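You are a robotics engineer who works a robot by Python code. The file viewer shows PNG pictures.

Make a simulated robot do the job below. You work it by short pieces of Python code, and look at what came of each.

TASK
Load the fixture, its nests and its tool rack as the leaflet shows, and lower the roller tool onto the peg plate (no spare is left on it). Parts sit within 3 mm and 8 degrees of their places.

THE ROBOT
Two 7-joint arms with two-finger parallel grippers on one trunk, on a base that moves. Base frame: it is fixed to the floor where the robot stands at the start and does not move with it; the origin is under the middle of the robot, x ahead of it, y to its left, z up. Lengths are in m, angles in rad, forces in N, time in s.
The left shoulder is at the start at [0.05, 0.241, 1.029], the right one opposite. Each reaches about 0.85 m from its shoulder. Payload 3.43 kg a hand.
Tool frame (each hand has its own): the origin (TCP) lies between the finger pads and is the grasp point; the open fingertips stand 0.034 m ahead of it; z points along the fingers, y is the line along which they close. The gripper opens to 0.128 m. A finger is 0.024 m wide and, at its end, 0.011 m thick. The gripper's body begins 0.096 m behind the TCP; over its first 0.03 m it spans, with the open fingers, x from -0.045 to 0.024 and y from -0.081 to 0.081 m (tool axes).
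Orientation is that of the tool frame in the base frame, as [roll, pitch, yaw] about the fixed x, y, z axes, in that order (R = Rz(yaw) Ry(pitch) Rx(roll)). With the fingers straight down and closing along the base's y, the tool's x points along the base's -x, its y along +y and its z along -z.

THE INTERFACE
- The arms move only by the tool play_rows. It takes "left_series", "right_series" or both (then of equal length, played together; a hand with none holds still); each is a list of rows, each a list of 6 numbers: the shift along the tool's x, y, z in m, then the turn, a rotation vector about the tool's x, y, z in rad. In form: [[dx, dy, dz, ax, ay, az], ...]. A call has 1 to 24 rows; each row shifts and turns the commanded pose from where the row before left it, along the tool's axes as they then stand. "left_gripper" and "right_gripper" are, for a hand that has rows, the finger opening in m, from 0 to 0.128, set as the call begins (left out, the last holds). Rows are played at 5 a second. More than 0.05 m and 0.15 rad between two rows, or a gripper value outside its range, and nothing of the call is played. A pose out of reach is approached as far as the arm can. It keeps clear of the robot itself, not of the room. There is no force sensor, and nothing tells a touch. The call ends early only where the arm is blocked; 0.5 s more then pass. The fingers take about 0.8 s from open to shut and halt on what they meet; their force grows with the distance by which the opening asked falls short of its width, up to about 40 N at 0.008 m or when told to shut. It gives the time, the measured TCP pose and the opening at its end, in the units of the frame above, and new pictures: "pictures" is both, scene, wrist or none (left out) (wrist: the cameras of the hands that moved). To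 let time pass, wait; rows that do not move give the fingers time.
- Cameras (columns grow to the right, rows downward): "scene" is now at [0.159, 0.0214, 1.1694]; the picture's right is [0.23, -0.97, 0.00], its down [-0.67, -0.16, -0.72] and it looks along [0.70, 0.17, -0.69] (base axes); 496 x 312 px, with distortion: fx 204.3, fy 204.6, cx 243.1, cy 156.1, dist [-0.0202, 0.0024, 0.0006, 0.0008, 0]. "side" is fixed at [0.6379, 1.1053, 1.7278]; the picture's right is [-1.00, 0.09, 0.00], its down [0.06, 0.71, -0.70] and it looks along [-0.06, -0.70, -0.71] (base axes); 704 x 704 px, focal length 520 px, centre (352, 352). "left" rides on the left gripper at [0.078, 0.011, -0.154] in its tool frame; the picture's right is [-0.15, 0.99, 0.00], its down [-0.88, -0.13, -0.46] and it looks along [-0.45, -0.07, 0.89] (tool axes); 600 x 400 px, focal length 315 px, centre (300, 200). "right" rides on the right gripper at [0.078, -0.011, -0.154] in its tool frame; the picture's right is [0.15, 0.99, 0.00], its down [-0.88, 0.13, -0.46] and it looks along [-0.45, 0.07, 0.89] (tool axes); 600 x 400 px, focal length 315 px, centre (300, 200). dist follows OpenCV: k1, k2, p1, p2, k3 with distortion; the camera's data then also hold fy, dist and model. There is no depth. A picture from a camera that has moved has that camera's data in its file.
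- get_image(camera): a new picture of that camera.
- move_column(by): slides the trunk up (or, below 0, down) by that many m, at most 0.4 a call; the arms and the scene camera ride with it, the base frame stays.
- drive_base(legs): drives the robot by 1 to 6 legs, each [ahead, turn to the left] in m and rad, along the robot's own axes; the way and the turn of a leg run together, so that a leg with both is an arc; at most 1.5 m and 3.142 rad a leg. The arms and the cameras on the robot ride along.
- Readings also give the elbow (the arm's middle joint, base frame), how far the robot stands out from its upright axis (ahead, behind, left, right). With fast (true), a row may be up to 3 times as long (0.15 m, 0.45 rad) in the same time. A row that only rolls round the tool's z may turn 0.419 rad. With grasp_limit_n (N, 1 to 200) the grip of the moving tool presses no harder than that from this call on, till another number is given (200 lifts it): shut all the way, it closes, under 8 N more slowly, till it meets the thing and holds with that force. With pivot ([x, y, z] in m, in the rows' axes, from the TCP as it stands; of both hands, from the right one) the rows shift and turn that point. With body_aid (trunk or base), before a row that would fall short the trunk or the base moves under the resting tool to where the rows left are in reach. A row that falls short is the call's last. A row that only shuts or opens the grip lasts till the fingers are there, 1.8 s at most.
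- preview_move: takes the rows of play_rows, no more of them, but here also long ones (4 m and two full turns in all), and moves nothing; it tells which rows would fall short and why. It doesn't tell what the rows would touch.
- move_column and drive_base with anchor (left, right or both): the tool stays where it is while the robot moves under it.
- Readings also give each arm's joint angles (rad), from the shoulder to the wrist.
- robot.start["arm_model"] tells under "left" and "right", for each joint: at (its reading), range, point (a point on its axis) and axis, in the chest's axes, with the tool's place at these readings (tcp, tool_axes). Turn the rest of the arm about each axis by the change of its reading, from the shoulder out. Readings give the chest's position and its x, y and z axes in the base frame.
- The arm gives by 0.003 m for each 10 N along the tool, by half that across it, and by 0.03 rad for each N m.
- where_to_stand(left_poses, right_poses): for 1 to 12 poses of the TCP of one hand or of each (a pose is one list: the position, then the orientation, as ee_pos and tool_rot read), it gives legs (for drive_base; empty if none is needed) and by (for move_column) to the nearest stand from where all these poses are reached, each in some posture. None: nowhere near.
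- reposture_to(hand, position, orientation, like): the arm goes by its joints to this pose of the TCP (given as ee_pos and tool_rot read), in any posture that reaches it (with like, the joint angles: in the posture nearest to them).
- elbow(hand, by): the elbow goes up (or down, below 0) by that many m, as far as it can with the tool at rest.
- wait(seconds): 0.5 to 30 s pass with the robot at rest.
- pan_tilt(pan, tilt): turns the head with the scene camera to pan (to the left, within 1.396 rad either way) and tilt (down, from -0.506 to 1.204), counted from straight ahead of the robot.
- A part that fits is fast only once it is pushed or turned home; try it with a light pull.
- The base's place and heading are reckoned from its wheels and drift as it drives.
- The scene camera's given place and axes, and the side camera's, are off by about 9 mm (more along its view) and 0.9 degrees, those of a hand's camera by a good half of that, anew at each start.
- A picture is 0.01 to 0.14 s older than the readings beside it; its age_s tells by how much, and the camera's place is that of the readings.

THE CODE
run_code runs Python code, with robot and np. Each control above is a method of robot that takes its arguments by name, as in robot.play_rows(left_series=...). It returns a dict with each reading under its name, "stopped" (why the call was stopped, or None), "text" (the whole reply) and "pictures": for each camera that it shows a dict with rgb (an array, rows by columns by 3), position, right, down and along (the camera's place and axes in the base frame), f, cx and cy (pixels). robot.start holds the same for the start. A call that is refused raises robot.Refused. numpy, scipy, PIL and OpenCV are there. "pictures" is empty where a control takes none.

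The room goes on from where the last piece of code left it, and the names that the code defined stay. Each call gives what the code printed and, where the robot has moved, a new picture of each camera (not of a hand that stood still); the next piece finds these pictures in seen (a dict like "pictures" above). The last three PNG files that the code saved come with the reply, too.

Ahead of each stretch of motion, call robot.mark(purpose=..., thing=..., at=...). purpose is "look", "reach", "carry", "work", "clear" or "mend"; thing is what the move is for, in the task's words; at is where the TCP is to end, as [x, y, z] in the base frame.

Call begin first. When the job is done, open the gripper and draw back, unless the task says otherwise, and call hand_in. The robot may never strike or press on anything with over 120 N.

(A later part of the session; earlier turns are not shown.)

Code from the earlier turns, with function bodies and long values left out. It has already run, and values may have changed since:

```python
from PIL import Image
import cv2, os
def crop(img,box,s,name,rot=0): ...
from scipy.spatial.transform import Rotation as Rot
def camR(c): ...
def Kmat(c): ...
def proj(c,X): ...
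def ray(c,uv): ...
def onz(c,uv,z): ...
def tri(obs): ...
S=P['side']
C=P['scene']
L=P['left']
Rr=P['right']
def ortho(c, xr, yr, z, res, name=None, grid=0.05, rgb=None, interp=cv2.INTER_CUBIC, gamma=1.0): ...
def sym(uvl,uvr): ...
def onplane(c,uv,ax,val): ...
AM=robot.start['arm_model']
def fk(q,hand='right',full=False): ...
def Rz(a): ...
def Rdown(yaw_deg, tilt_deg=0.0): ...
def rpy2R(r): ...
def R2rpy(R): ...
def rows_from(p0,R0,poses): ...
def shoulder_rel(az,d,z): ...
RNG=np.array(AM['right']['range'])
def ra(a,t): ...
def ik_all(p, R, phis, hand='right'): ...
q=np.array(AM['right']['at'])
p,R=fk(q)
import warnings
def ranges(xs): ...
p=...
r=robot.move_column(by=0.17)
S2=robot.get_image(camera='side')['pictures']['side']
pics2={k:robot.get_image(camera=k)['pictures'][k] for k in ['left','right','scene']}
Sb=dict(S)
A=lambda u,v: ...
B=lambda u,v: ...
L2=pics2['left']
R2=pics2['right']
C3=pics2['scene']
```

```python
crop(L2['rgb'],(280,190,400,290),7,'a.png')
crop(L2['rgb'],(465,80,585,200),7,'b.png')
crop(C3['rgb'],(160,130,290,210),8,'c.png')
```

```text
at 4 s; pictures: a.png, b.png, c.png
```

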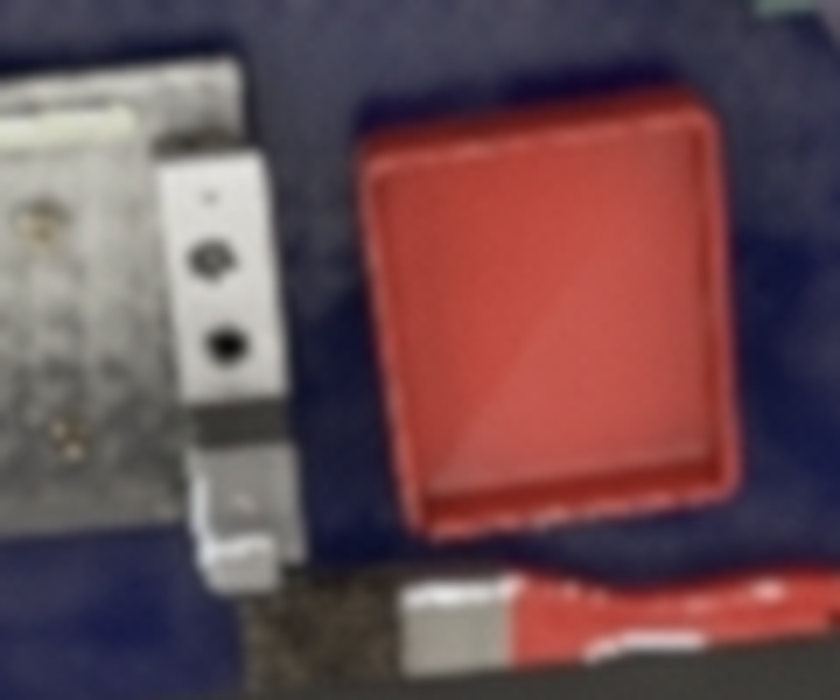

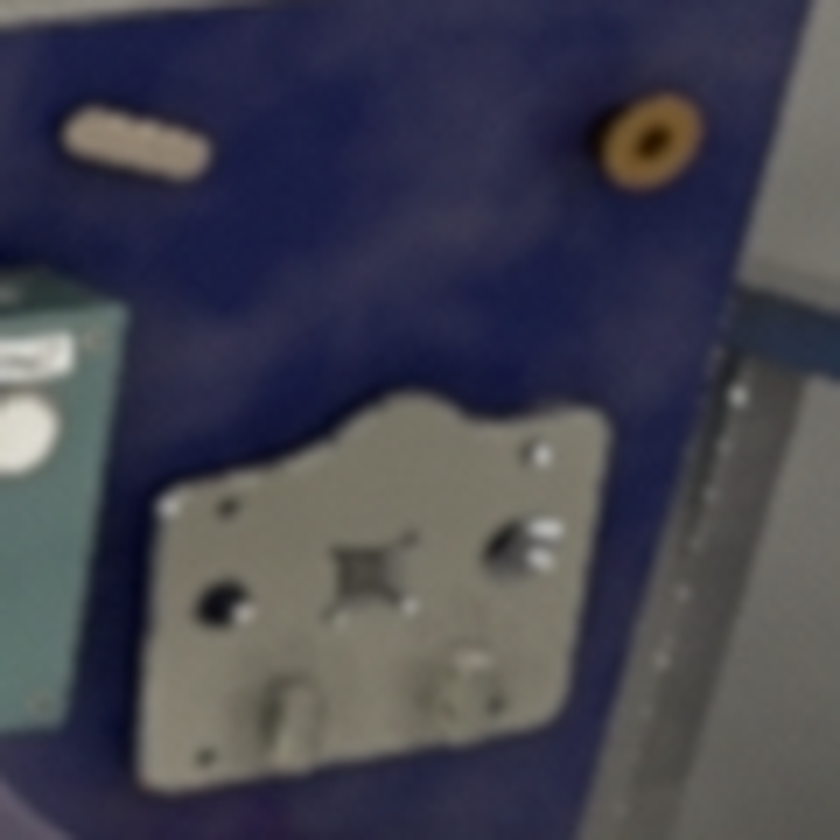

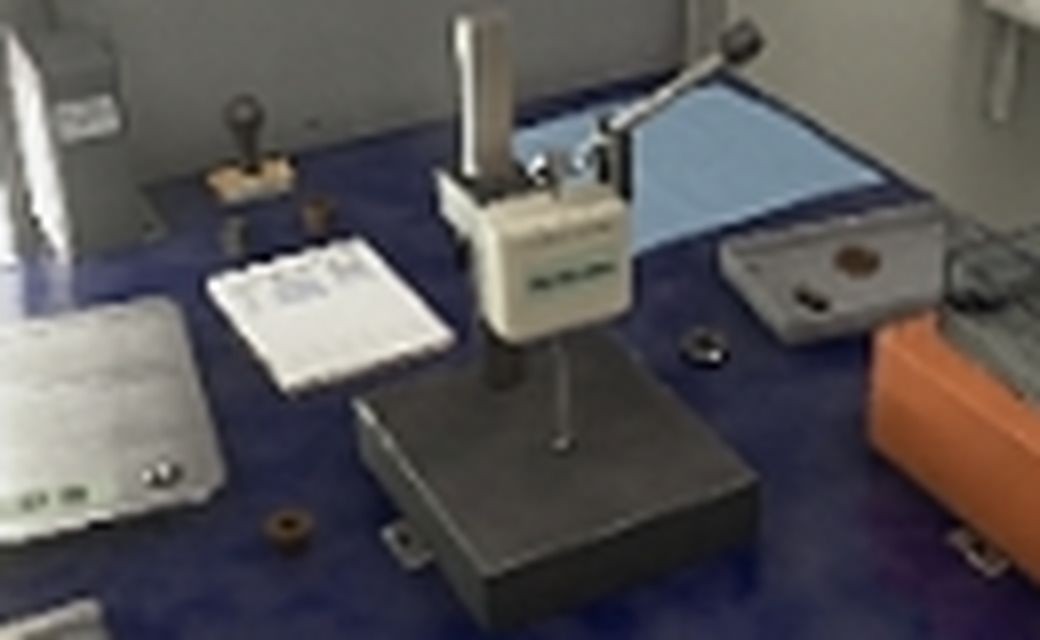

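```python
def show(c,box,s,name,lines=(),pts=(),rgb=None,gamma=1.0,ticks=10,ret=False):
    x0,y0,x1,y1=[int(round(v)) for v in box]
    src=np.asarray(c['rgb'] if rgb is None else rgb).astype(np.uint8)
    M=np.array([[1/s,0,x0+0.5/s-0.5],[0,1/s,y0+0.5/s-0.5]])
    im=cv2.warpAffine(src,M,(int((x1-x0)*s),int((y1-y0)*s)),flags=cv2.INTER_CUBIC|cv2.WARP_INVERSE_MAP)
    if gamma!=1: im=(255*(im/255.)**gamma).astype(np.uint8)
    im=np.ascontiguousarray(im)
    T=lambda uv:(np.asarray(uv,float)-[x0,y0])*s-0.5     # uv: continuous coords, pixel i covers [i,i+1]
    for ln in lines:
        uv,col=ln
        cv2.polylines(im,[np.round(T(uv)*16).astype(np.int32)],False,col,1,cv2.LINE_AA,4)
    for uv,col in pts:
        q=T(uv);cv2.drawMarker(im,(int(round(q[0])),int(round(q[1]))),col,cv2.MARKER_CROSS,9,1)
    if ticks:
        for u in range(-(-x0//ticks)*ticks,x1,ticks):
            X=int(round((u-x0)*s));cv2.line(im,(X,0),(X,6),(255,255,0),1);cv2.putText(im,str(u),(X-10,17),0,0.35,(255,255,0),1)
        for v in range(-(-y0//ticks)*ticks,y1,ticks):
            Y=int(round((v-y0)*s));cv2.line(im,(0,Y),(6,Y),(255,255,0),1);cv2.putText(im,str(v),(8,Y+4),0,0.35,(255,255,0),1)
    if name: Image.fromarray(im).save(name)
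    if ret or not name: return im
def tile(ims,name,ncol=2):
    h=max(i.shape[0] for i in ims);w=max(i.shape[1] for i in ims);nr=-(-len(ims)//ncol)
    O=np.zeros((nr*(h+4),ncol*(w+4),3),np.uint8)
    for k,i in enumerate(ims): O[(k//ncol)*(h+4):(k//ncol)*(h+4)+i.shape[0],(k%ncol)*(w+4):(k%ncol)*(w+4)+i.shape[1]]=i
    Image.fromarray(O).save(name)
for h,c,rd in [('right',Rr,robot.start),('right',R2,r),('left',L,robot.start),('left',L2,r)]:
    Rt=rpy2R(rd[h+'_tool_rot']);pt=np.array(rd[h+'_ee_pos'])
    pf,Rf=fk(rd[h+'_joint angles'],h);pf=pf+rd['chest position']
    print(h,'cam in tool (reading)',Rt.T@(c['position']-pt),'(fk)',Rf.T@(c['position']-pf),'fk-reading',pf-pt)
    print(Rt.T@camR(c))
NOM={}
for h,s in [('left',1),('right',-1)]:
    al=np.array([-0.4516,-0.0667*s,0.8897]);rt=np.array([-0.1458*s,0.9893,0.]);al/=np.linalg.norm(al);rt-=al*(rt@al);rt/=np.linalg.norm(rt)
    NOM[h]=(np.array([0.078,0.0115*s,-0.154]),np.array([rt,np.cross(al,rt),al]).T)
def toolcam(h,rgb=None,cal=None):
    t,R=(cal or NOM)[h];return dict(position=t,right=R[:,0],down=R[:,1],along=R[:,2],f=314.6,cx=300.,cy=200.,rgb=rgb)
def finger_lines(c,op,col=(0,255,0)):
    o=[]
    for s in (-1,1):
        o.append((proj(c,[[.012,s*op/2,0],[.012,s*op/2,.034],[-.012,s*op/2,.034],[-.012,s*op/2,0]]),col))
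        o.append((proj(c,[[.012,s*op/2,.034],[.012,s*(op/2+.011),.034],[.012,s*(op/2+.011),0.02]]),col))
    return o
ims=[]
for h,c in [('right',Rr),('left',L)]:
    tc=toolcam(h,c['rgb'])
    ims.append(show(tc,(145,135,225,230),6,None,finger_lines(tc,0.128),gamma=0.7));ims.append(show(tc,(375,135,455,230),6,None,finger_lines(tc,0.128),gamma=0.7))
tile(ims,'a.png')
```

```text
right cam in tool (reading) [ 0.0782 -0.0127 -0.1527] (fk) [ 0.0792 -0.0115 -0.1525] fk-reading [ 0.0012 -0.0015  0.0003]
[[ 0.1454 -0.8803 -0.4516]
 [ 0.9894  0.1303  0.0646]
 [ 0.002  -0.4562  0.8899]]
right cam in tool (reading) [ 0.0779 -0.0118 -0.1533] (fk) [ 0.0774 -0.0122 -0.1533] fk-reading [-0.0003  0.0004  0.0001]
[[ 0.1473 -0.8807 -0.4503]
 [ 0.9891  0.1315  0.0664]
 [ 0.0007 -0.4551  0.8904]]
left cam in tool (reading) [ 0.0778  0.0104 -0.155 ] (fk) [ 0.0774  0.011  -0.1544] fk-reading [-0.0005 -0.0006  0.0005]
[[-0.1441 -0.8809 -0.4508]
 [ 0.9896 -0.1272 -0.0678]
 [ 0.0024 -0.4559  0.89  ]]
left cam in tool (reading) [ 0.0766  0.0129 -0.1549] (fk) [ 0.0778  0.0121 -0.1547] fk-reading [0.0009 0.0005 0.    ]
[[-0.1461 -0.8808 -0.4505]
 [ 0.9893 -0.1284 -0.0698]
 [ 0.0036 -0.4558  0.8901]]
at 4 s; pictures: a.png
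```

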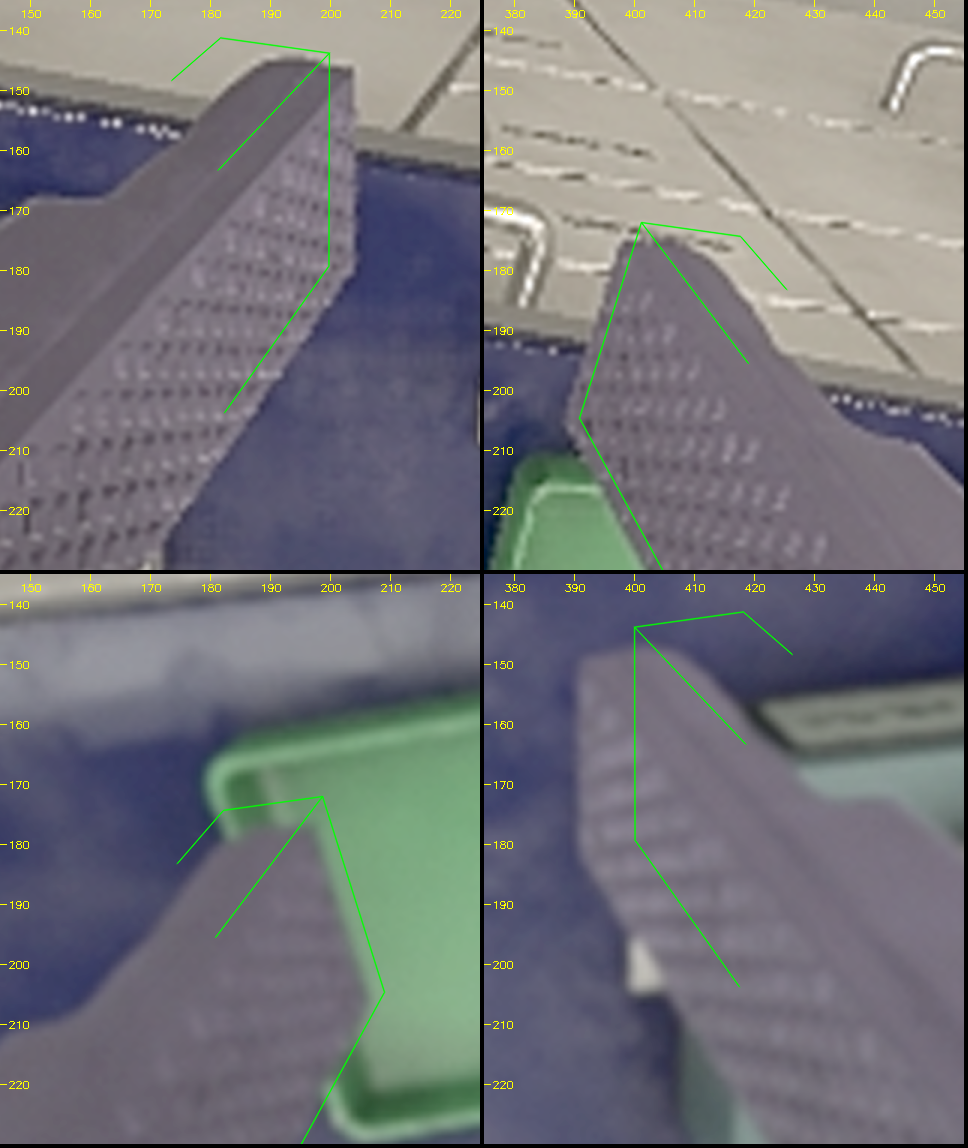

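```python
LOG=[]
def snap(rd,hands,tag=''):
    out={}
    for h in hands:
        c=rd['pictures'].get(h) if rd.get('pictures') else None
        if c is None: c=robot.get_image(camera=h)['pictures'][h]
        e=dict(hand=h,tag=tag,rgb=np.asarray(c['rgb']).astype(np.uint8),cam={k:v for k,v in c.items() if k!='rgb'},rd={k:v for k,v in rd.items() if k not in('pictures','text')},stand=STAND,id=len(LOG),cmd=(CMD[h][0].copy(),CMD[h][1].copy()) if CMD.get(h) else None)
        LOG.append(e);out[h]=e
    return out
CMD={};STAND=0
snap(robot.start,['left','right'],'start')
snap(dict(r,pictures={'left':L2,'right':R2}),['left','right'],'raised')
robot.mark(purpose="reach",thing="plates",at=[0.59,0.54,1.315])
robot.pan_tilt(pan=0.0,tilt=0.8)
a=np.arctan2(0.22,0.155)
r=robot.drive_base(legs=[[0,float(a)],[float(np.hypot(.155,.22)),0],[0,float(-a-0.03)]])
print(r['text']);STAND=1;ST=r
C4=r['pictures']['scene']
e=snap(r,['left','right'],'stand1')
```

```text
time: 12.6
left_ee_pos: [0.5844, 0.5526, 1.3146]
left_tool_rot: [-3.141, 0.0, 3.118]
left_opening: 0.1278
left_joint angles: [-0.38, 2.492, 0.763, 1.23, 2.353, -1.939, 0.347]
left_elbow: [0.3206, 0.6374, 1.4294]
right_ee_pos: [0.46, 0.1982, 1.3781]
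right_tool_rot: [3.141, 0.0, 3.116]
right_opening: 0.1281
right_joint angles: [2.646, 0.136, -1.663, 1.145, -0.565, 2.012, -1.941]
right_elbow: [0.3489, -0.042, 1.4722]
trunk travel left (down, up): [-0.37, 0.031]
robot x, y, heading: [0.1564, 0.2246, -0.022]
stands out: [0.466, 0.28, 0.49, 0.327]
chest position: [0.1548, 0.2255, 1.1975]
chest axes: [[0.9997, -0.0239, 0.0001], [0.0239, 0.9997, -0.0003], [-0.0001, 0.0003, 1.0]]
head pan, tilt: [-0.002, 0.798]
at 13 s; pictures: scene, right, left, side
```

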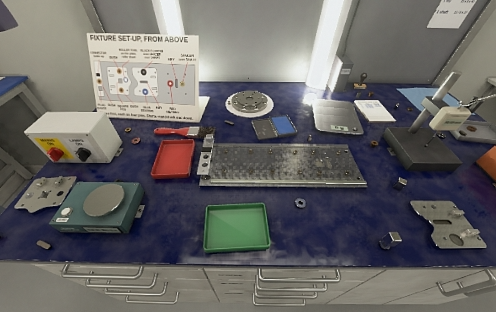

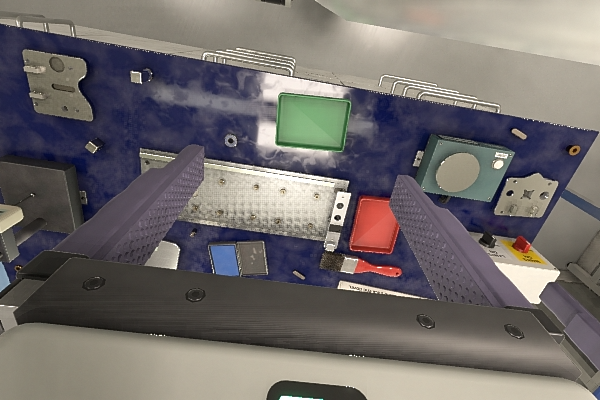

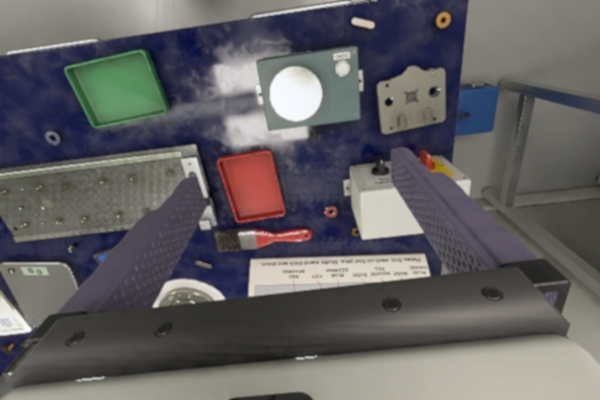

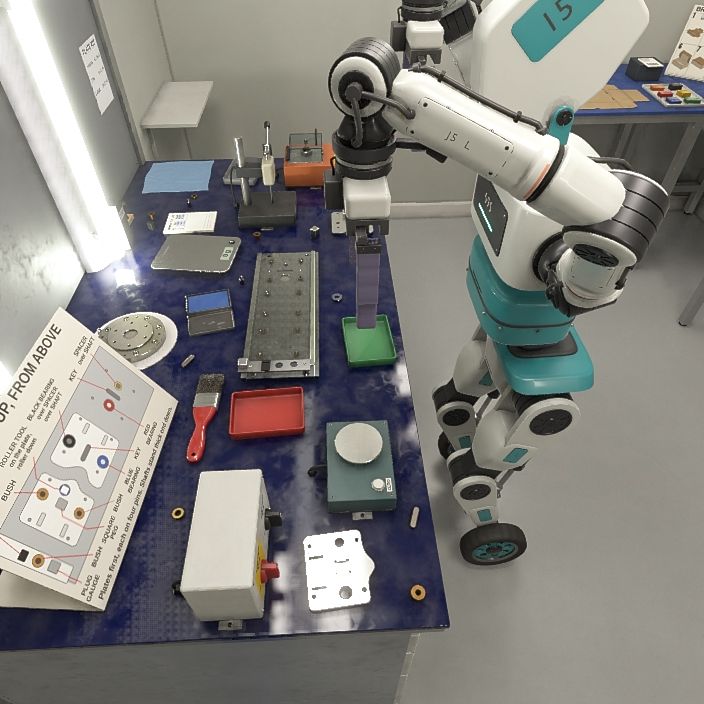

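```python
def avg(cam,n=6):
    cs=[robot.get_image(camera=cam)['pictures'][cam] for _ in range(n)]
    c=dict(cs[0]);c['rgb']=np.mean([np.asarray(x['rgb'],float) for x in cs],0).round().astype(np.uint8)
    c['sd']=np.std([np.asarray(x['rgb'],float) for x in cs],0).mean()
    c['psd']=np.std([x['position'] for x in cs],0)
    return c
C4=avg('scene');print(C4['sd'],C4['psd'])
crop(C4['rgb'],(80,28,205,120),9,'a.png')
def cur(h,rd=None):
    rd=rd or ST
    return np.array(rd[h+'_ee_pos']),rpy2R(rd[h+'_tool_rot'])
def pv(h,poses):
    p0,R0=CMD.get(h) or cur(h)
    t=robot.preview_move(**{h+'_series':rows_from(p0,R0,poses)})
    return t['text']
print(pv('left',[([0.667,0.755,1.05],Rdown(180)),([0.667,0.755,0.907],Rdown(180)),([0.667,0.755,1.02],Rdown(180)),([0.70,0.5,1.03],Rdown(225)),([0.73,0.245,1.0],Rdown(268)),([0.73,0.245,0.92],Rdown(268))]))
print(pv('right',[([0.52,-0.1,1.15],Rdown(130)),([0.52,-0.33,1.02],Rdown(90)),([0.52,-0.33,0.907],Rdown(90)),([0.52,-0.33,1.0],Rdown(90)),([0.73,0.0,1.0],Rdown(88)),([0.73,0.0,0.92],Rdown(88))]))
```

```text
0.6642650550217959 [0. 0. 0.]
left hand would fall short: row 5, 6 (row 5: joint 1, 2 at its end (1 is at the shoulder); short by 0.194 m and 0.576 rad; another posture of the arm reaches the last pose; with body_aid the robot looks for a place from which the rows are in reach)
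every row is in reach
at 13 s; pictures: scene, side, a.png
```

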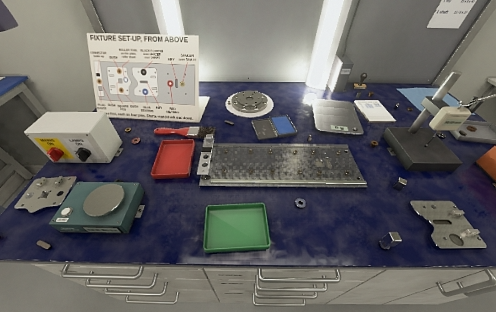

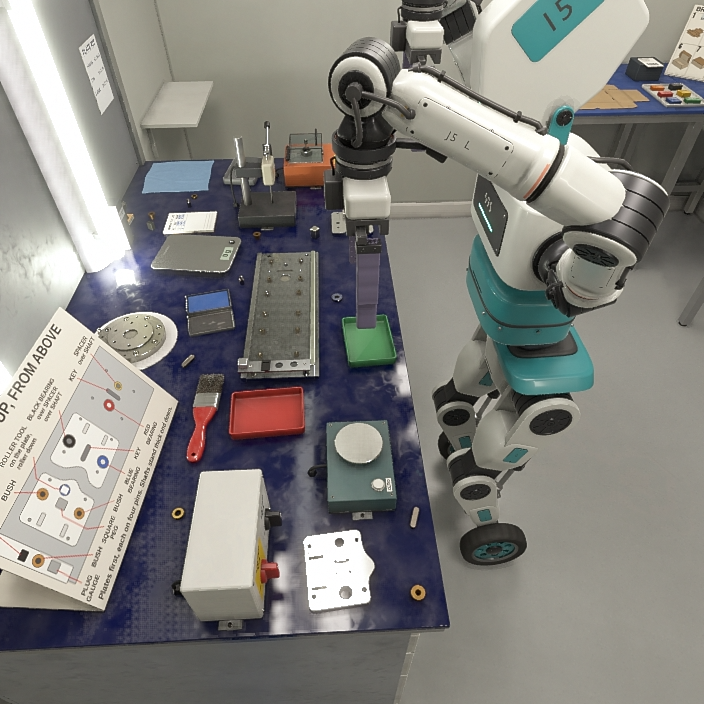

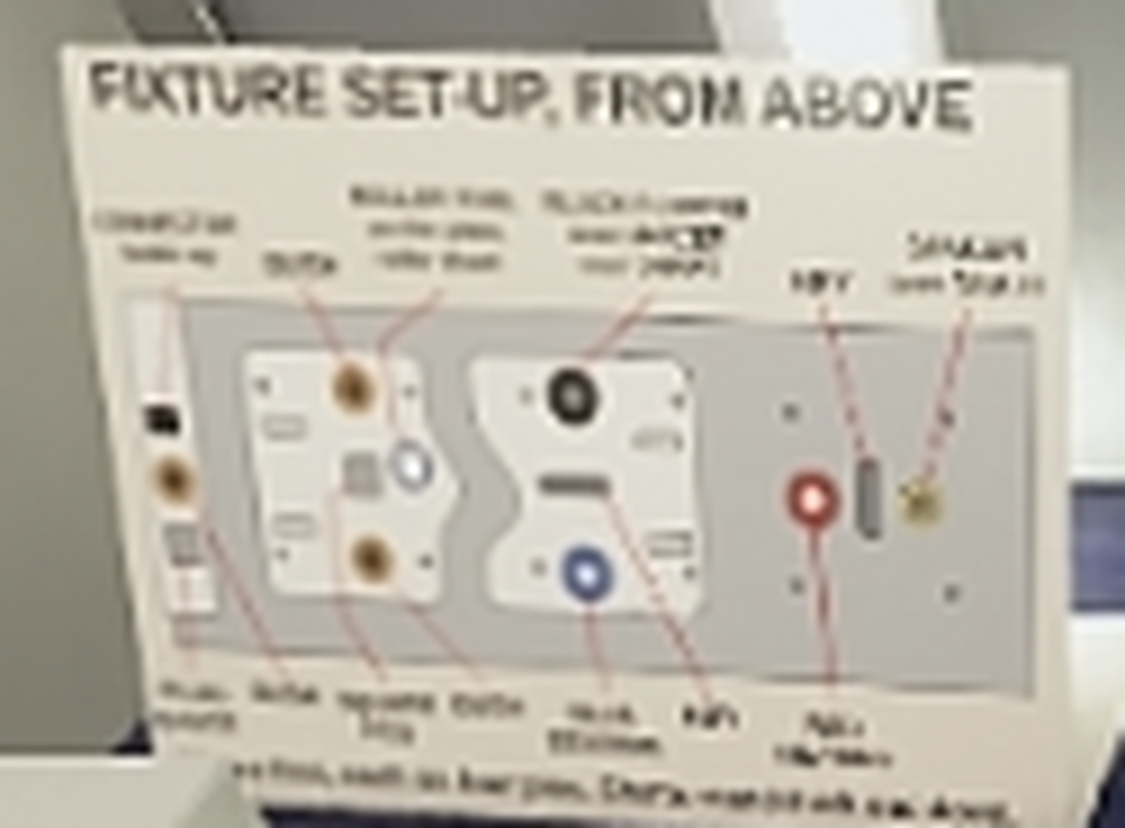

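```python
def chest(rd=None):
    rd=rd or ST
    A=np.array(rd['chest axes']).T;u,s,vt=np.linalg.svd(A)
    return np.array(rd['chest position']),u@vt
def chest_at(x,y,h,z=1.198): return np.array([x,y,z]),Rz(np.radians(h))
def iks(h,p,R,ch=None,br=None,phis=np.arange(-180,180,5),minm=0.05):
    cp,cR=ch or chest()
    sol=ik_all(cR.T@(np.array(p)-cp),cR.T@R,np.radians(phis),h)
    return [dict(phi=int(round(np.degrees(o[0]))),br=o[1],q=o[2],el=cR@o[3]+cp,m=np.delete(o[4],3).min()) for o in sol if np.delete(o[4],3).min()>minm and o[4][3]>0 and (br is None or o[1]==br)]
def rep(h,p,R,ch=None,brs=((0,0),(0,1))):
    s=iks(h,p,R,ch);cp,cR=ch or chest()
    W=cR.T@(np.array(p)-R[:,2]*.236-cp)-[0.05,0.2412*(1 if h=='left' else -1),0]
    return 'd=%.3f az=%4.0f '%(np.linalg.norm(W),np.degrees(np.arctan2(W[1],W[0])))+' | '.join(str(b)+' '+ranges([o['phi'] for o in s if o['br']==b]) for b in brs)
for p,y in [([0.65,0.75,1.08],180),([0.667,0.755,0.907],180),([0.70,0.5,1.03],225),([0.73,0.245,0.92],268)]:
    print(p,rep('left',p,Rdown(y),brs=((0,0),(0,1),(1,0),(1,1))))
for o in iks('left',[0.65,0.75,1.08],Rdown(180),phis=[60,75,90,105]): print(o)
print(ST['left_joint angles'])
```

```text
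[0.65, 0.75, 1.08] d=0.537 az=  34 (0, 0) -110..-20 70..110 | (0, 1) -110..-15 | (1, 0) 25..85 | (1, 1) 25..40
[0.667, 0.755, 0.907] d=0.543 az=  34 (0, 0) -150..-30 55..150 | (0, 1) -150..-30 140..150 | (1, 0) 20..40 | (1, 1) 15..35
[0.7, 0.5, 1.03] d=0.495 az=   5 (0, 0) -40..-40 50..115 | (0, 1) -40..-40 50..115 | (1, 0) 60..65 | (1, 1) 60..65
[0.73, 0.245, 0.92] d=0.566 az= -22 (0, 0) 35..170 | (0, 1) 35..160 | (1, 0) - | (1, 1) -
{'phi': 60, 'br': (1, 0), 'q': array([-0.7073,  2.1956,  0.4722,  1.1289,  2.1304, -1.4913, -0.0829]), 'el': array([0.3525, 0.7083, 1.3292]), 'm': np.float64(0.37004928143786797)}
{'phi': 75, 'br': (0, 0), 'q': array([ 2.2802,  1.0559, -2.3164,  1.1289,  1.9093, -1.6192, -0.0213]), 'el': array([0.3511, 0.7248, 1.2948]), 'm': np.float64(0.24920242167439532)}
{'phi': 75, 'br': (1, 0), 'q': array([-0.8614,  2.0857,  0.8252,  1.1289,  1.9093, -1.6192, -0.0213]), 'el': array([0.3511, 0.7248, 1.2948]), 'm': np.float64(0.29052927202375045)}
{'phi': 90, 'br': (0, 0), 'q': array([ 2.0213,  1.1247, -1.8635,  1.1289,  1.693 , -1.7575,  0.0113]), 'el': array([0.3555, 0.7335, 1.2579]), 'm': np.float64(0.2496585609677715)}
{'phi': 105, 'br': (0, 0), 'q': array([ 1.6999,  1.1297, -1.3498,  1.1289,  1.4733, -1.8994,  0.0131]), 'el': array([0.3652, 0.7338, 1.221 ]), 'm': np.float64(0.10770369300707561)}
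[-0.38, 2.492, 0.763, 1.23, 2.353, -1.939, 0.347]
at 13 s; pictures: none, as the robot has not moved
```

```python
robot.mark(purpose="reach",thing="peg plate",at=[0.667,0.755,0.907])
tp=[0.65,0.75,1.08]
try:
    r=robot.reposture_to(hand='left',position=tp,orientation=[float(v) for v in R2rpy(Rdown(180))],like=[2.12,1.10,-2.03,1.13,1.77,-1.70,0.0])
    ST=r;print(r['text']);CMD['left']=(np.array(tp),Rdown(180))
    e=snap(r,['left'],'above peg plate')
except robot.Refused as ex: print('refused',ex)
```

```text
time: 17.8
left_ee_pos: [0.6507, 0.7501, 1.0793]
left_tool_rot: [3.141, 0.002, -3.141]
left_opening: 0.1278
left_joint angles: [2.047, 1.127, -1.909, 1.138, 1.712, -1.74, 0.012]
left_elbow: [0.354, 0.7336, 1.2626]
right_ee_pos: [0.46, 0.1977, 1.378]
right_tool_rot: [3.141, 0.0, 3.116]
right_opening: 0.1281
right_joint angles: [2.642, 0.136, -1.658, 1.147, -0.569, 2.012, -1.937]
right_elbow: [0.3479, -0.044, 1.4694]
trunk travel left (down, up): [-0.37, 0.031]
robot x, y, heading: [0.1564, 0.2245, -0.022]
stands out: [0.527, 0.28, 0.618, 0.328]
chest position: [0.1549, 0.2253, 1.1978]
chest axes: [[0.9997, -0.0243, 0.0], [0.0243, 0.9997, 0.0], [0.0, 0.0, 1.0]]
head pan, tilt: [-0.002, 0.798]
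at 18 s; pictures: scene, left, side
```

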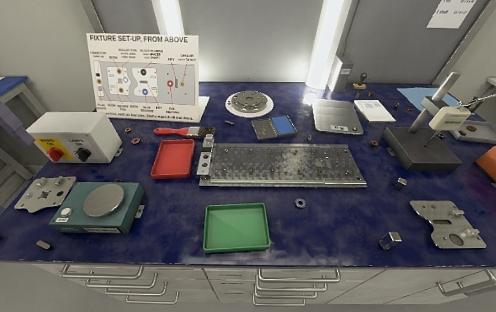

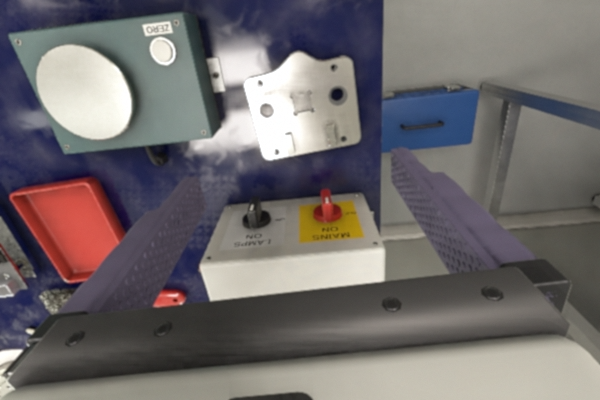

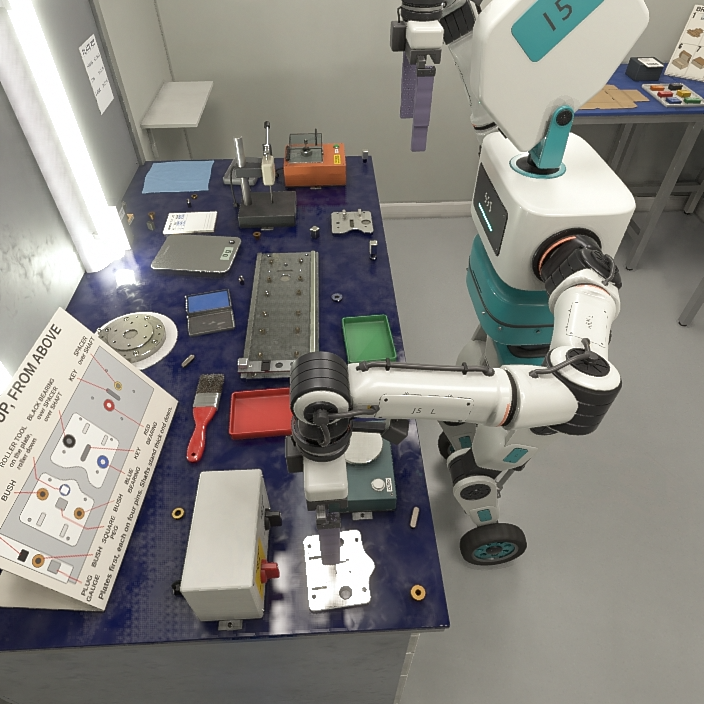

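```python
def ortho(c,xr,yr,z,res,name=None,grid=0.05,gamma=1.0,lines=(),pts=(),stretch=False):
    H=int(round((xr[1]-xr[0])/res));W=int(round((yr[1]-yr[0])/res))
    xs=xr[1]-(np.arange(H)+.5)*res; ys=yr[1]-(np.arange(W)+.5)*res
    X=np.stack(list(np.meshgrid(xs,ys,indexing='ij'))+[np.full((H,W),z)],-1)
    uv=(proj(c,X)-0.5).astype(np.float32)
    im=cv2.remap(np.asarray(c['rgb']).astype(np.uint8),uv[...,0],uv[...,1],cv2.INTER_CUBIC)
    if stretch:
        lo,hi=np.percentile(im,[1,99.5]);im=np.clip((im-lo)*255./(hi-lo),0,255).astype(np.uint8)
    if gamma!=1: im=(255*(im/255.)**gamma).astype(np.uint8)
    im=np.ascontiguousarray(im)
    T=lambda P:np.stack([(yr[1]-np.asarray(P)[...,1])/res-.5,(xr[1]-np.asarray(P)[...,0])/res-.5],-1)
    for P_,col in lines: cv2.polylines(im,[np.round(T(P_)*16).astype(np.int32)],False,col,1,cv2.LINE_AA,4)
    for P_,col in pts:
        q=T(P_);cv2.drawMarker(im,(int(round(q[0])),int(round(q[1]))),col,cv2.MARKER_CROSS,9,1)
    if grid:
        gx=np.arange(np.ceil(xr[0]/grid)*grid,xr[1],grid);gy=np.arange(np.ceil(yr[0]/grid)*grid,yr[1],grid)
        for x in gx:
            v=int(round((xr[1]-x)/res-.5));cv2.line(im,(0,v),(6,v),(255,255,0));cv2.putText(im,'%.0f'%(x*1000),(8,v+4),0,0.35,(255,255,0))
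            for y in gy:
                u=int(round((yr[1]-y)/res-.5));cv2.line(im,(u-1,v),(u+1,v),(255,0,255));cv2.line(im,(u,v-1),(u,v+1),(255,0,255))
        for y in gy:
            u=int(round((yr[1]-y)/res-.5));cv2.line(im,(u,0),(u,6),(255,255,0));cv2.putText(im,'%.0f'%(y*1000),(u-10,17),0,0.35,(255,255,0))
    if name: Image.fromarray(im).save(name)
    else: return im
CAL={h:(NOM[h][0].copy(),NOM[h][1].copy()) for h in NOM}
def meanR(Rs,w=None):
    M=np.average(Rs,axis=0,weights=w);u,s,vt=np.linalg.svd(M);return u@vt
def toolpose(e,sep=False):
    h=e['hand'];rd=e['rd'];cp,cR=chest(rd)
    p1,R1=cur(h,rd)
    pf,Rf=fk(rd[h+'_joint angles'],h);p2,R2_=cR@pf+cp,cR@Rf
    R3=camR(e['cam'])@NOM[h][1].T;p3=e['cam']['position']-R3@NOM[h][0]
    if sep: return [(p1,R1),(p2,R2_),(p3,R3)]
    return (p1+p2+p3)/3,meanR([R1,R2_,R3])
def cam(e,pose=None):
    p,R=pose or e.get('pose') or toolpose(e);t,Rc=CAL[e['hand']];M=R@Rc
    return dict(position=p+R@t,right=M[:,0],down=M[:,1],along=M[:,2],f=314.6,cx=300.,cy=200.,rgb=e['rgb'])
for e in LOG:
    s=toolpose(e,True);p,R=toolpose(e)
    print(e['id'],e['hand'],e['tag'],p,[np.round((a-p)*1000,1) for a,b in s],[np.round(Rot.from_matrix(b@R.T).as_rotvec()*1000,1) for a,b in s])
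tile([ortho(cam(LOG[i]),(0.55,0.72),(0.67,0.86),0.87,0.00025,grid=0.01) for i in (4,6)],'a.png')
```

```text
0 left start [0.4225 0.3372 1.1457] [array([ 0.1,  0.6, -0.5]), array([-0.3, -0. ,  0. ]), array([ 0.2, -0.6,  0.4])] [array([ 1.2, -0.5, -1.4]), array([-0.4,  0.1,  1. ]), array([-0.9,  0.5,  0.4])]
1 right start [ 0.3035 -0.0205  1.2077] [array([-0.3,  1. ,  0.3]), array([ 0.8, -0.5,  0.6]), array([-0.5, -0.6, -1. ])] [array([1.2, 0.3, 0.3]), array([-0.2, -0.6, -0.2]), array([-1. ,  0.3, -0.1])]
2 left raised [0.4219 0.3371 1.3149] [array([-0.7, -0.4, -0.3]), array([ 0.2,  0. , -0.3]), array([0.5, 0.4, 0.5])] [array([ 1.8, -0.9,  0.2]), array([-0.3,  0.6, -0.2]), array([-1.5,  0.4, -0. ])]
3 right raised [ 0.3051 -0.0216  1.3773] [array([ 0.1, -0. ,  0.2]), array([-0.2,  0.4,  0.3]), array([ 0. , -0.4, -0.6])] [array([ 0.5, -0.1, -0.6]), array([ 0.2, -1.3, -0.4]), array([-0.6,  1.3,  0.9])]
4 left stand1 [0.5846 0.5524 1.315 ] [array([-0.2,  0.2, -0.4]), array([-0.5,  0.5, -0.7]), array([ 0.7, -0.8,  1.1])] [array([ 0.2,  0.3, -0.1]), array([-0.4,  0.1,  0. ]), array([ 0.2, -0.4,  0.1])]
5 right stand1 [0.4593 0.1974 1.3773] [array([0.7, 0.8, 0.8]), array([-0.7, -0. , -0.2]), array([-0. , -0.8, -0.6])] [array([-0.6, -0.7, -0.8]), array([ 0.2, -0.6,  1.3]), array([ 0.4,  1.3, -0.6])]
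6 left above peg plate [0.6502 0.7499 1.0791] [array([0.5, 0.2, 0.2]), array([-0.7, -0.4, -0.8]), array([0.2, 0.2, 0.5])] [array([-0.1, -0.4,  0.9]), array([-0.8,  0.6, -0.7]), array([ 0.9, -0.2, -0.2])]
at 18 s; pictures: a.png
```

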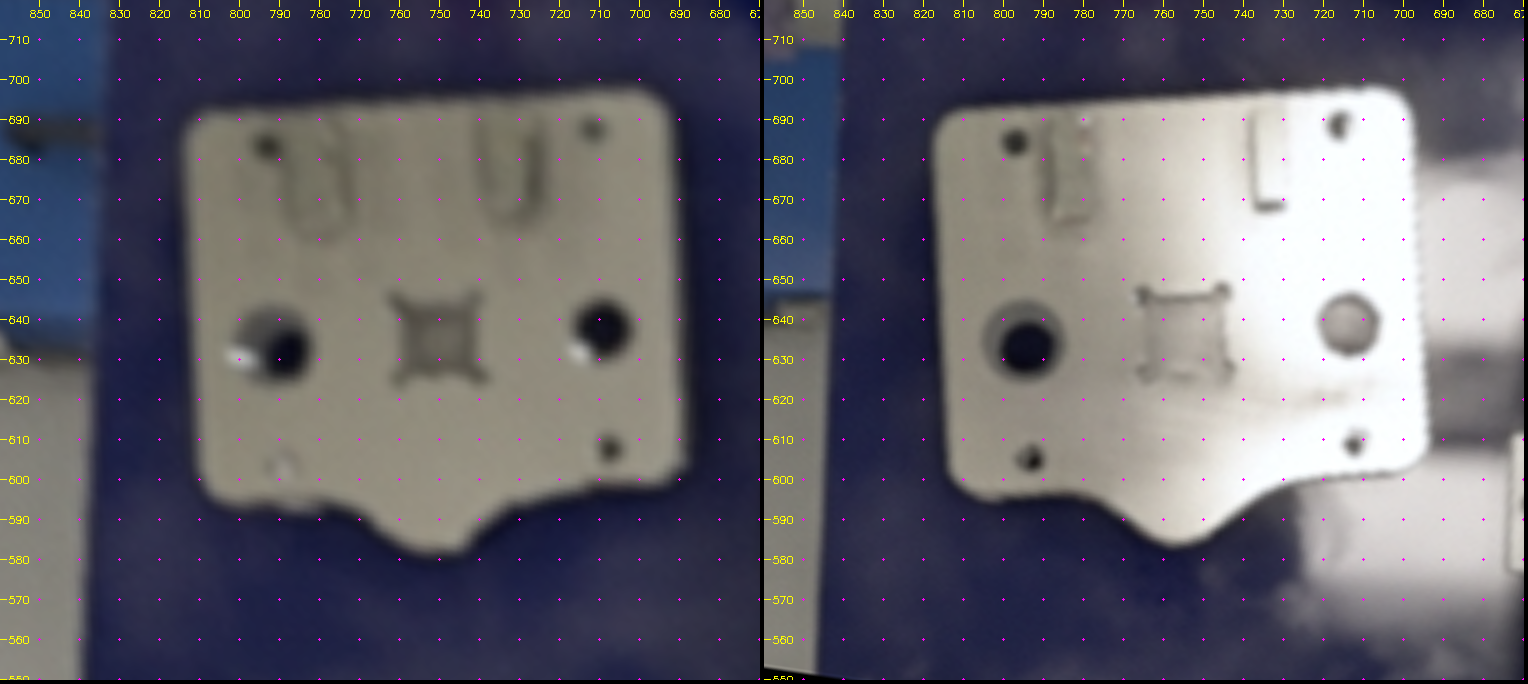

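```python
from scipy.spatial.transform import Slerp
def dense(p0,R0,wps,blend=0.05):
    Ps=[np.array(p0,float)]+[np.array(w[0],float) for w in wps];Rs=[R0]+[w[1] for w in wps]
    def at(i,t):
        return Ps[i]+(Ps[i+1]-Ps[i])*t, Rs[i]@Rot.from_rotvec(Rot.from_matrix(Rs[i].T@Rs[i+1]).as_rotvec()*t).as_matrix()
    n=len(wps);Ln=[max(np.linalg.norm(Ps[i+1]-Ps[i]),1e-6) for i in range(n)]
    bl=[0]+[min(wps[i][2] if len(wps[i])>2 else blend,Ln[i]*.5,Ln[i+1]*.5) for i in range(n-1)]+[0]
    out=[]
    for i in range(n):
        a=bl[i]/Ln[i];b=1-bl[i+1]/Ln[i]
        for t in np.linspace(a,b,30): out.append(at(i,t))
        if i<n-1 and bl[i+1]>0:
            A_=at(i,b);Bp=(Ps[i+1],Rs[i+1]);Cp=at(i+1,bl[i+1]/Ln[i+1])
            ra_=Rot.from_matrix(Bp[1].T@A_[1]).as_rotvec();rc_=Rot.from_matrix(Bp[1].T@Cp[1]).as_rotvec()
            for t in np.linspace(0,1,20)[1:-1]:
                out.append(((1-t)**2*A_[0]+2*t*(1-t)*Bp[0]+t*t*Cp[0],Bp[1]@Rot.from_rotvec((1-t)**2*ra_+t*t*rc_).as_matrix()))
    return out
def plan(p0,R0,wps,v=0.04,w=0.13,blend=0.05,ramp=2,nmin=1,n=None):
    D=dense(p0,R0,wps,blend)
    s=np.r_[0,np.cumsum([max(np.linalg.norm(b[0]-a[0])/v,np.linalg.norm(Rot.from_matrix(a[1].T@b[1]).as_rotvec())/w) for a,b in zip(D,D[1:])])]
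    def prof(N): 
        k=np.arange(N);return np.minimum(1,np.minimum(k+1,N-k)/(ramp+1.))
    N=nmin
    while prof(N).sum()<s[-1]-1e-9: N+=1
    if n: N=max(N,n)
    c=np.cumsum(prof(N));c=c/c[-1]*s[-1];out=[]
    for x in c:
        j=min(max(np.searchsorted(s,x),1),len(s)-1);t=0 if s[j]-s[j-1]<1e-12 else np.clip((x-s[j-1])/(s[j]-s[j-1]),0,1)
        a,b=D[j-1],D[j]
        out.append((a[0]+(b[0]-a[0])*t,a[1]@Rot.from_rotvec(Rot.from_matrix(a[1].T@b[1]).as_rotvec()*t).as_matrix()))
    out[-1]=(np.array(wps[-1][0],float),wps[-1][1])
    return out
def status(h,rd=None):
    rd=rd or ST;p,R=cur(h,rd);pf,Rf=fk(rd[h+'_joint angles'],h);cp,cR=chest(rd);pf=cR@pf+cp
    pc,Rc=CMD[h]
    print('%s t=%.1f pos'%(h,rd['time']),p,'err mm',np.round(((p+pf)/2-pc)*1000,1),'mrad',np.round(Rot.from_matrix(meanR([R,cR@Rf])@Rc.T).as_rotvec()*1000,1),'open',rd[h+'_opening'],'q',np.round(rd[h+'_joint angles'],2),'el',np.round(rd[h+'_elbow'],2),'stop',rd['stopped'])
def go(moves,grip=None,tag='',check=True,hold=0,extra=None,**kw):
    # moves: {hand:[(p,R[,blend]),...]}
    global ST
    grip=grip or {}
    for h in moves:
        if h not in CMD: CMD[h]=cur(h)
    N=max(len(plan(*CMD[h],moves[h],**kw)) for h in moves)
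    kw2=dict(kw);kw2['n']=N
    seq={h:plan(*CMD[h],moves[h],**kw2) for h in moves}
    for h in seq: seq[h]+= [seq[h][-1]]*hold
    N+=hold
    if check:
        for h in seq:
            idx=np.unique(np.round(np.linspace(0,N-1,min(N,24))).astype(int))
            t=robot.preview_move(**{h+'_series':rows_from(*CMD[h],[seq[h][i] for i in idx])})['text']
            if 'every row is in reach' not in t: raise RuntimeError(h+': '+t)
    nc=-(-N//24);sz=-(-N//nc)
    for k in range(0,N,sz):
        a={}
        for h in seq:
            a[h+'_series']=rows_from(*CMD[h],seq[h][k:k+sz])
            if k==0 and h in grip: a[h+'_gripper']=float(grip[h])
        if extra and k==0: a.update(extra)
        rd=robot.play_rows(pictures='wrist',**a);ST=rd
        for h in seq: CMD[h]=seq[h][min(k+sz,N)-1]
        es=snap(rd,list(seq),tag)
        for h in seq: status(h)
        if rd['stopped']:
            print(rd['text']);break
    return es[list(seq)[0]] if len(seq)==1 else es
e=go({'left':[([0.672,0.758,0.985],Rdown(183))]},{'left':0.088},'pre peg plate',v=0.03)
```

```text
left t=19.4 pos [0.673  0.7581 0.9846] err mm [ 1.2  0.7 -0.3] mrad [-2.   4.4 -3. ] open 0.0879 q [ 1.85  1.08 -1.97  1.05  1.76 -1.51  0.01] el [0.38 0.73 1.24] stop None
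at 19 s; pictures: scene, left, side
```

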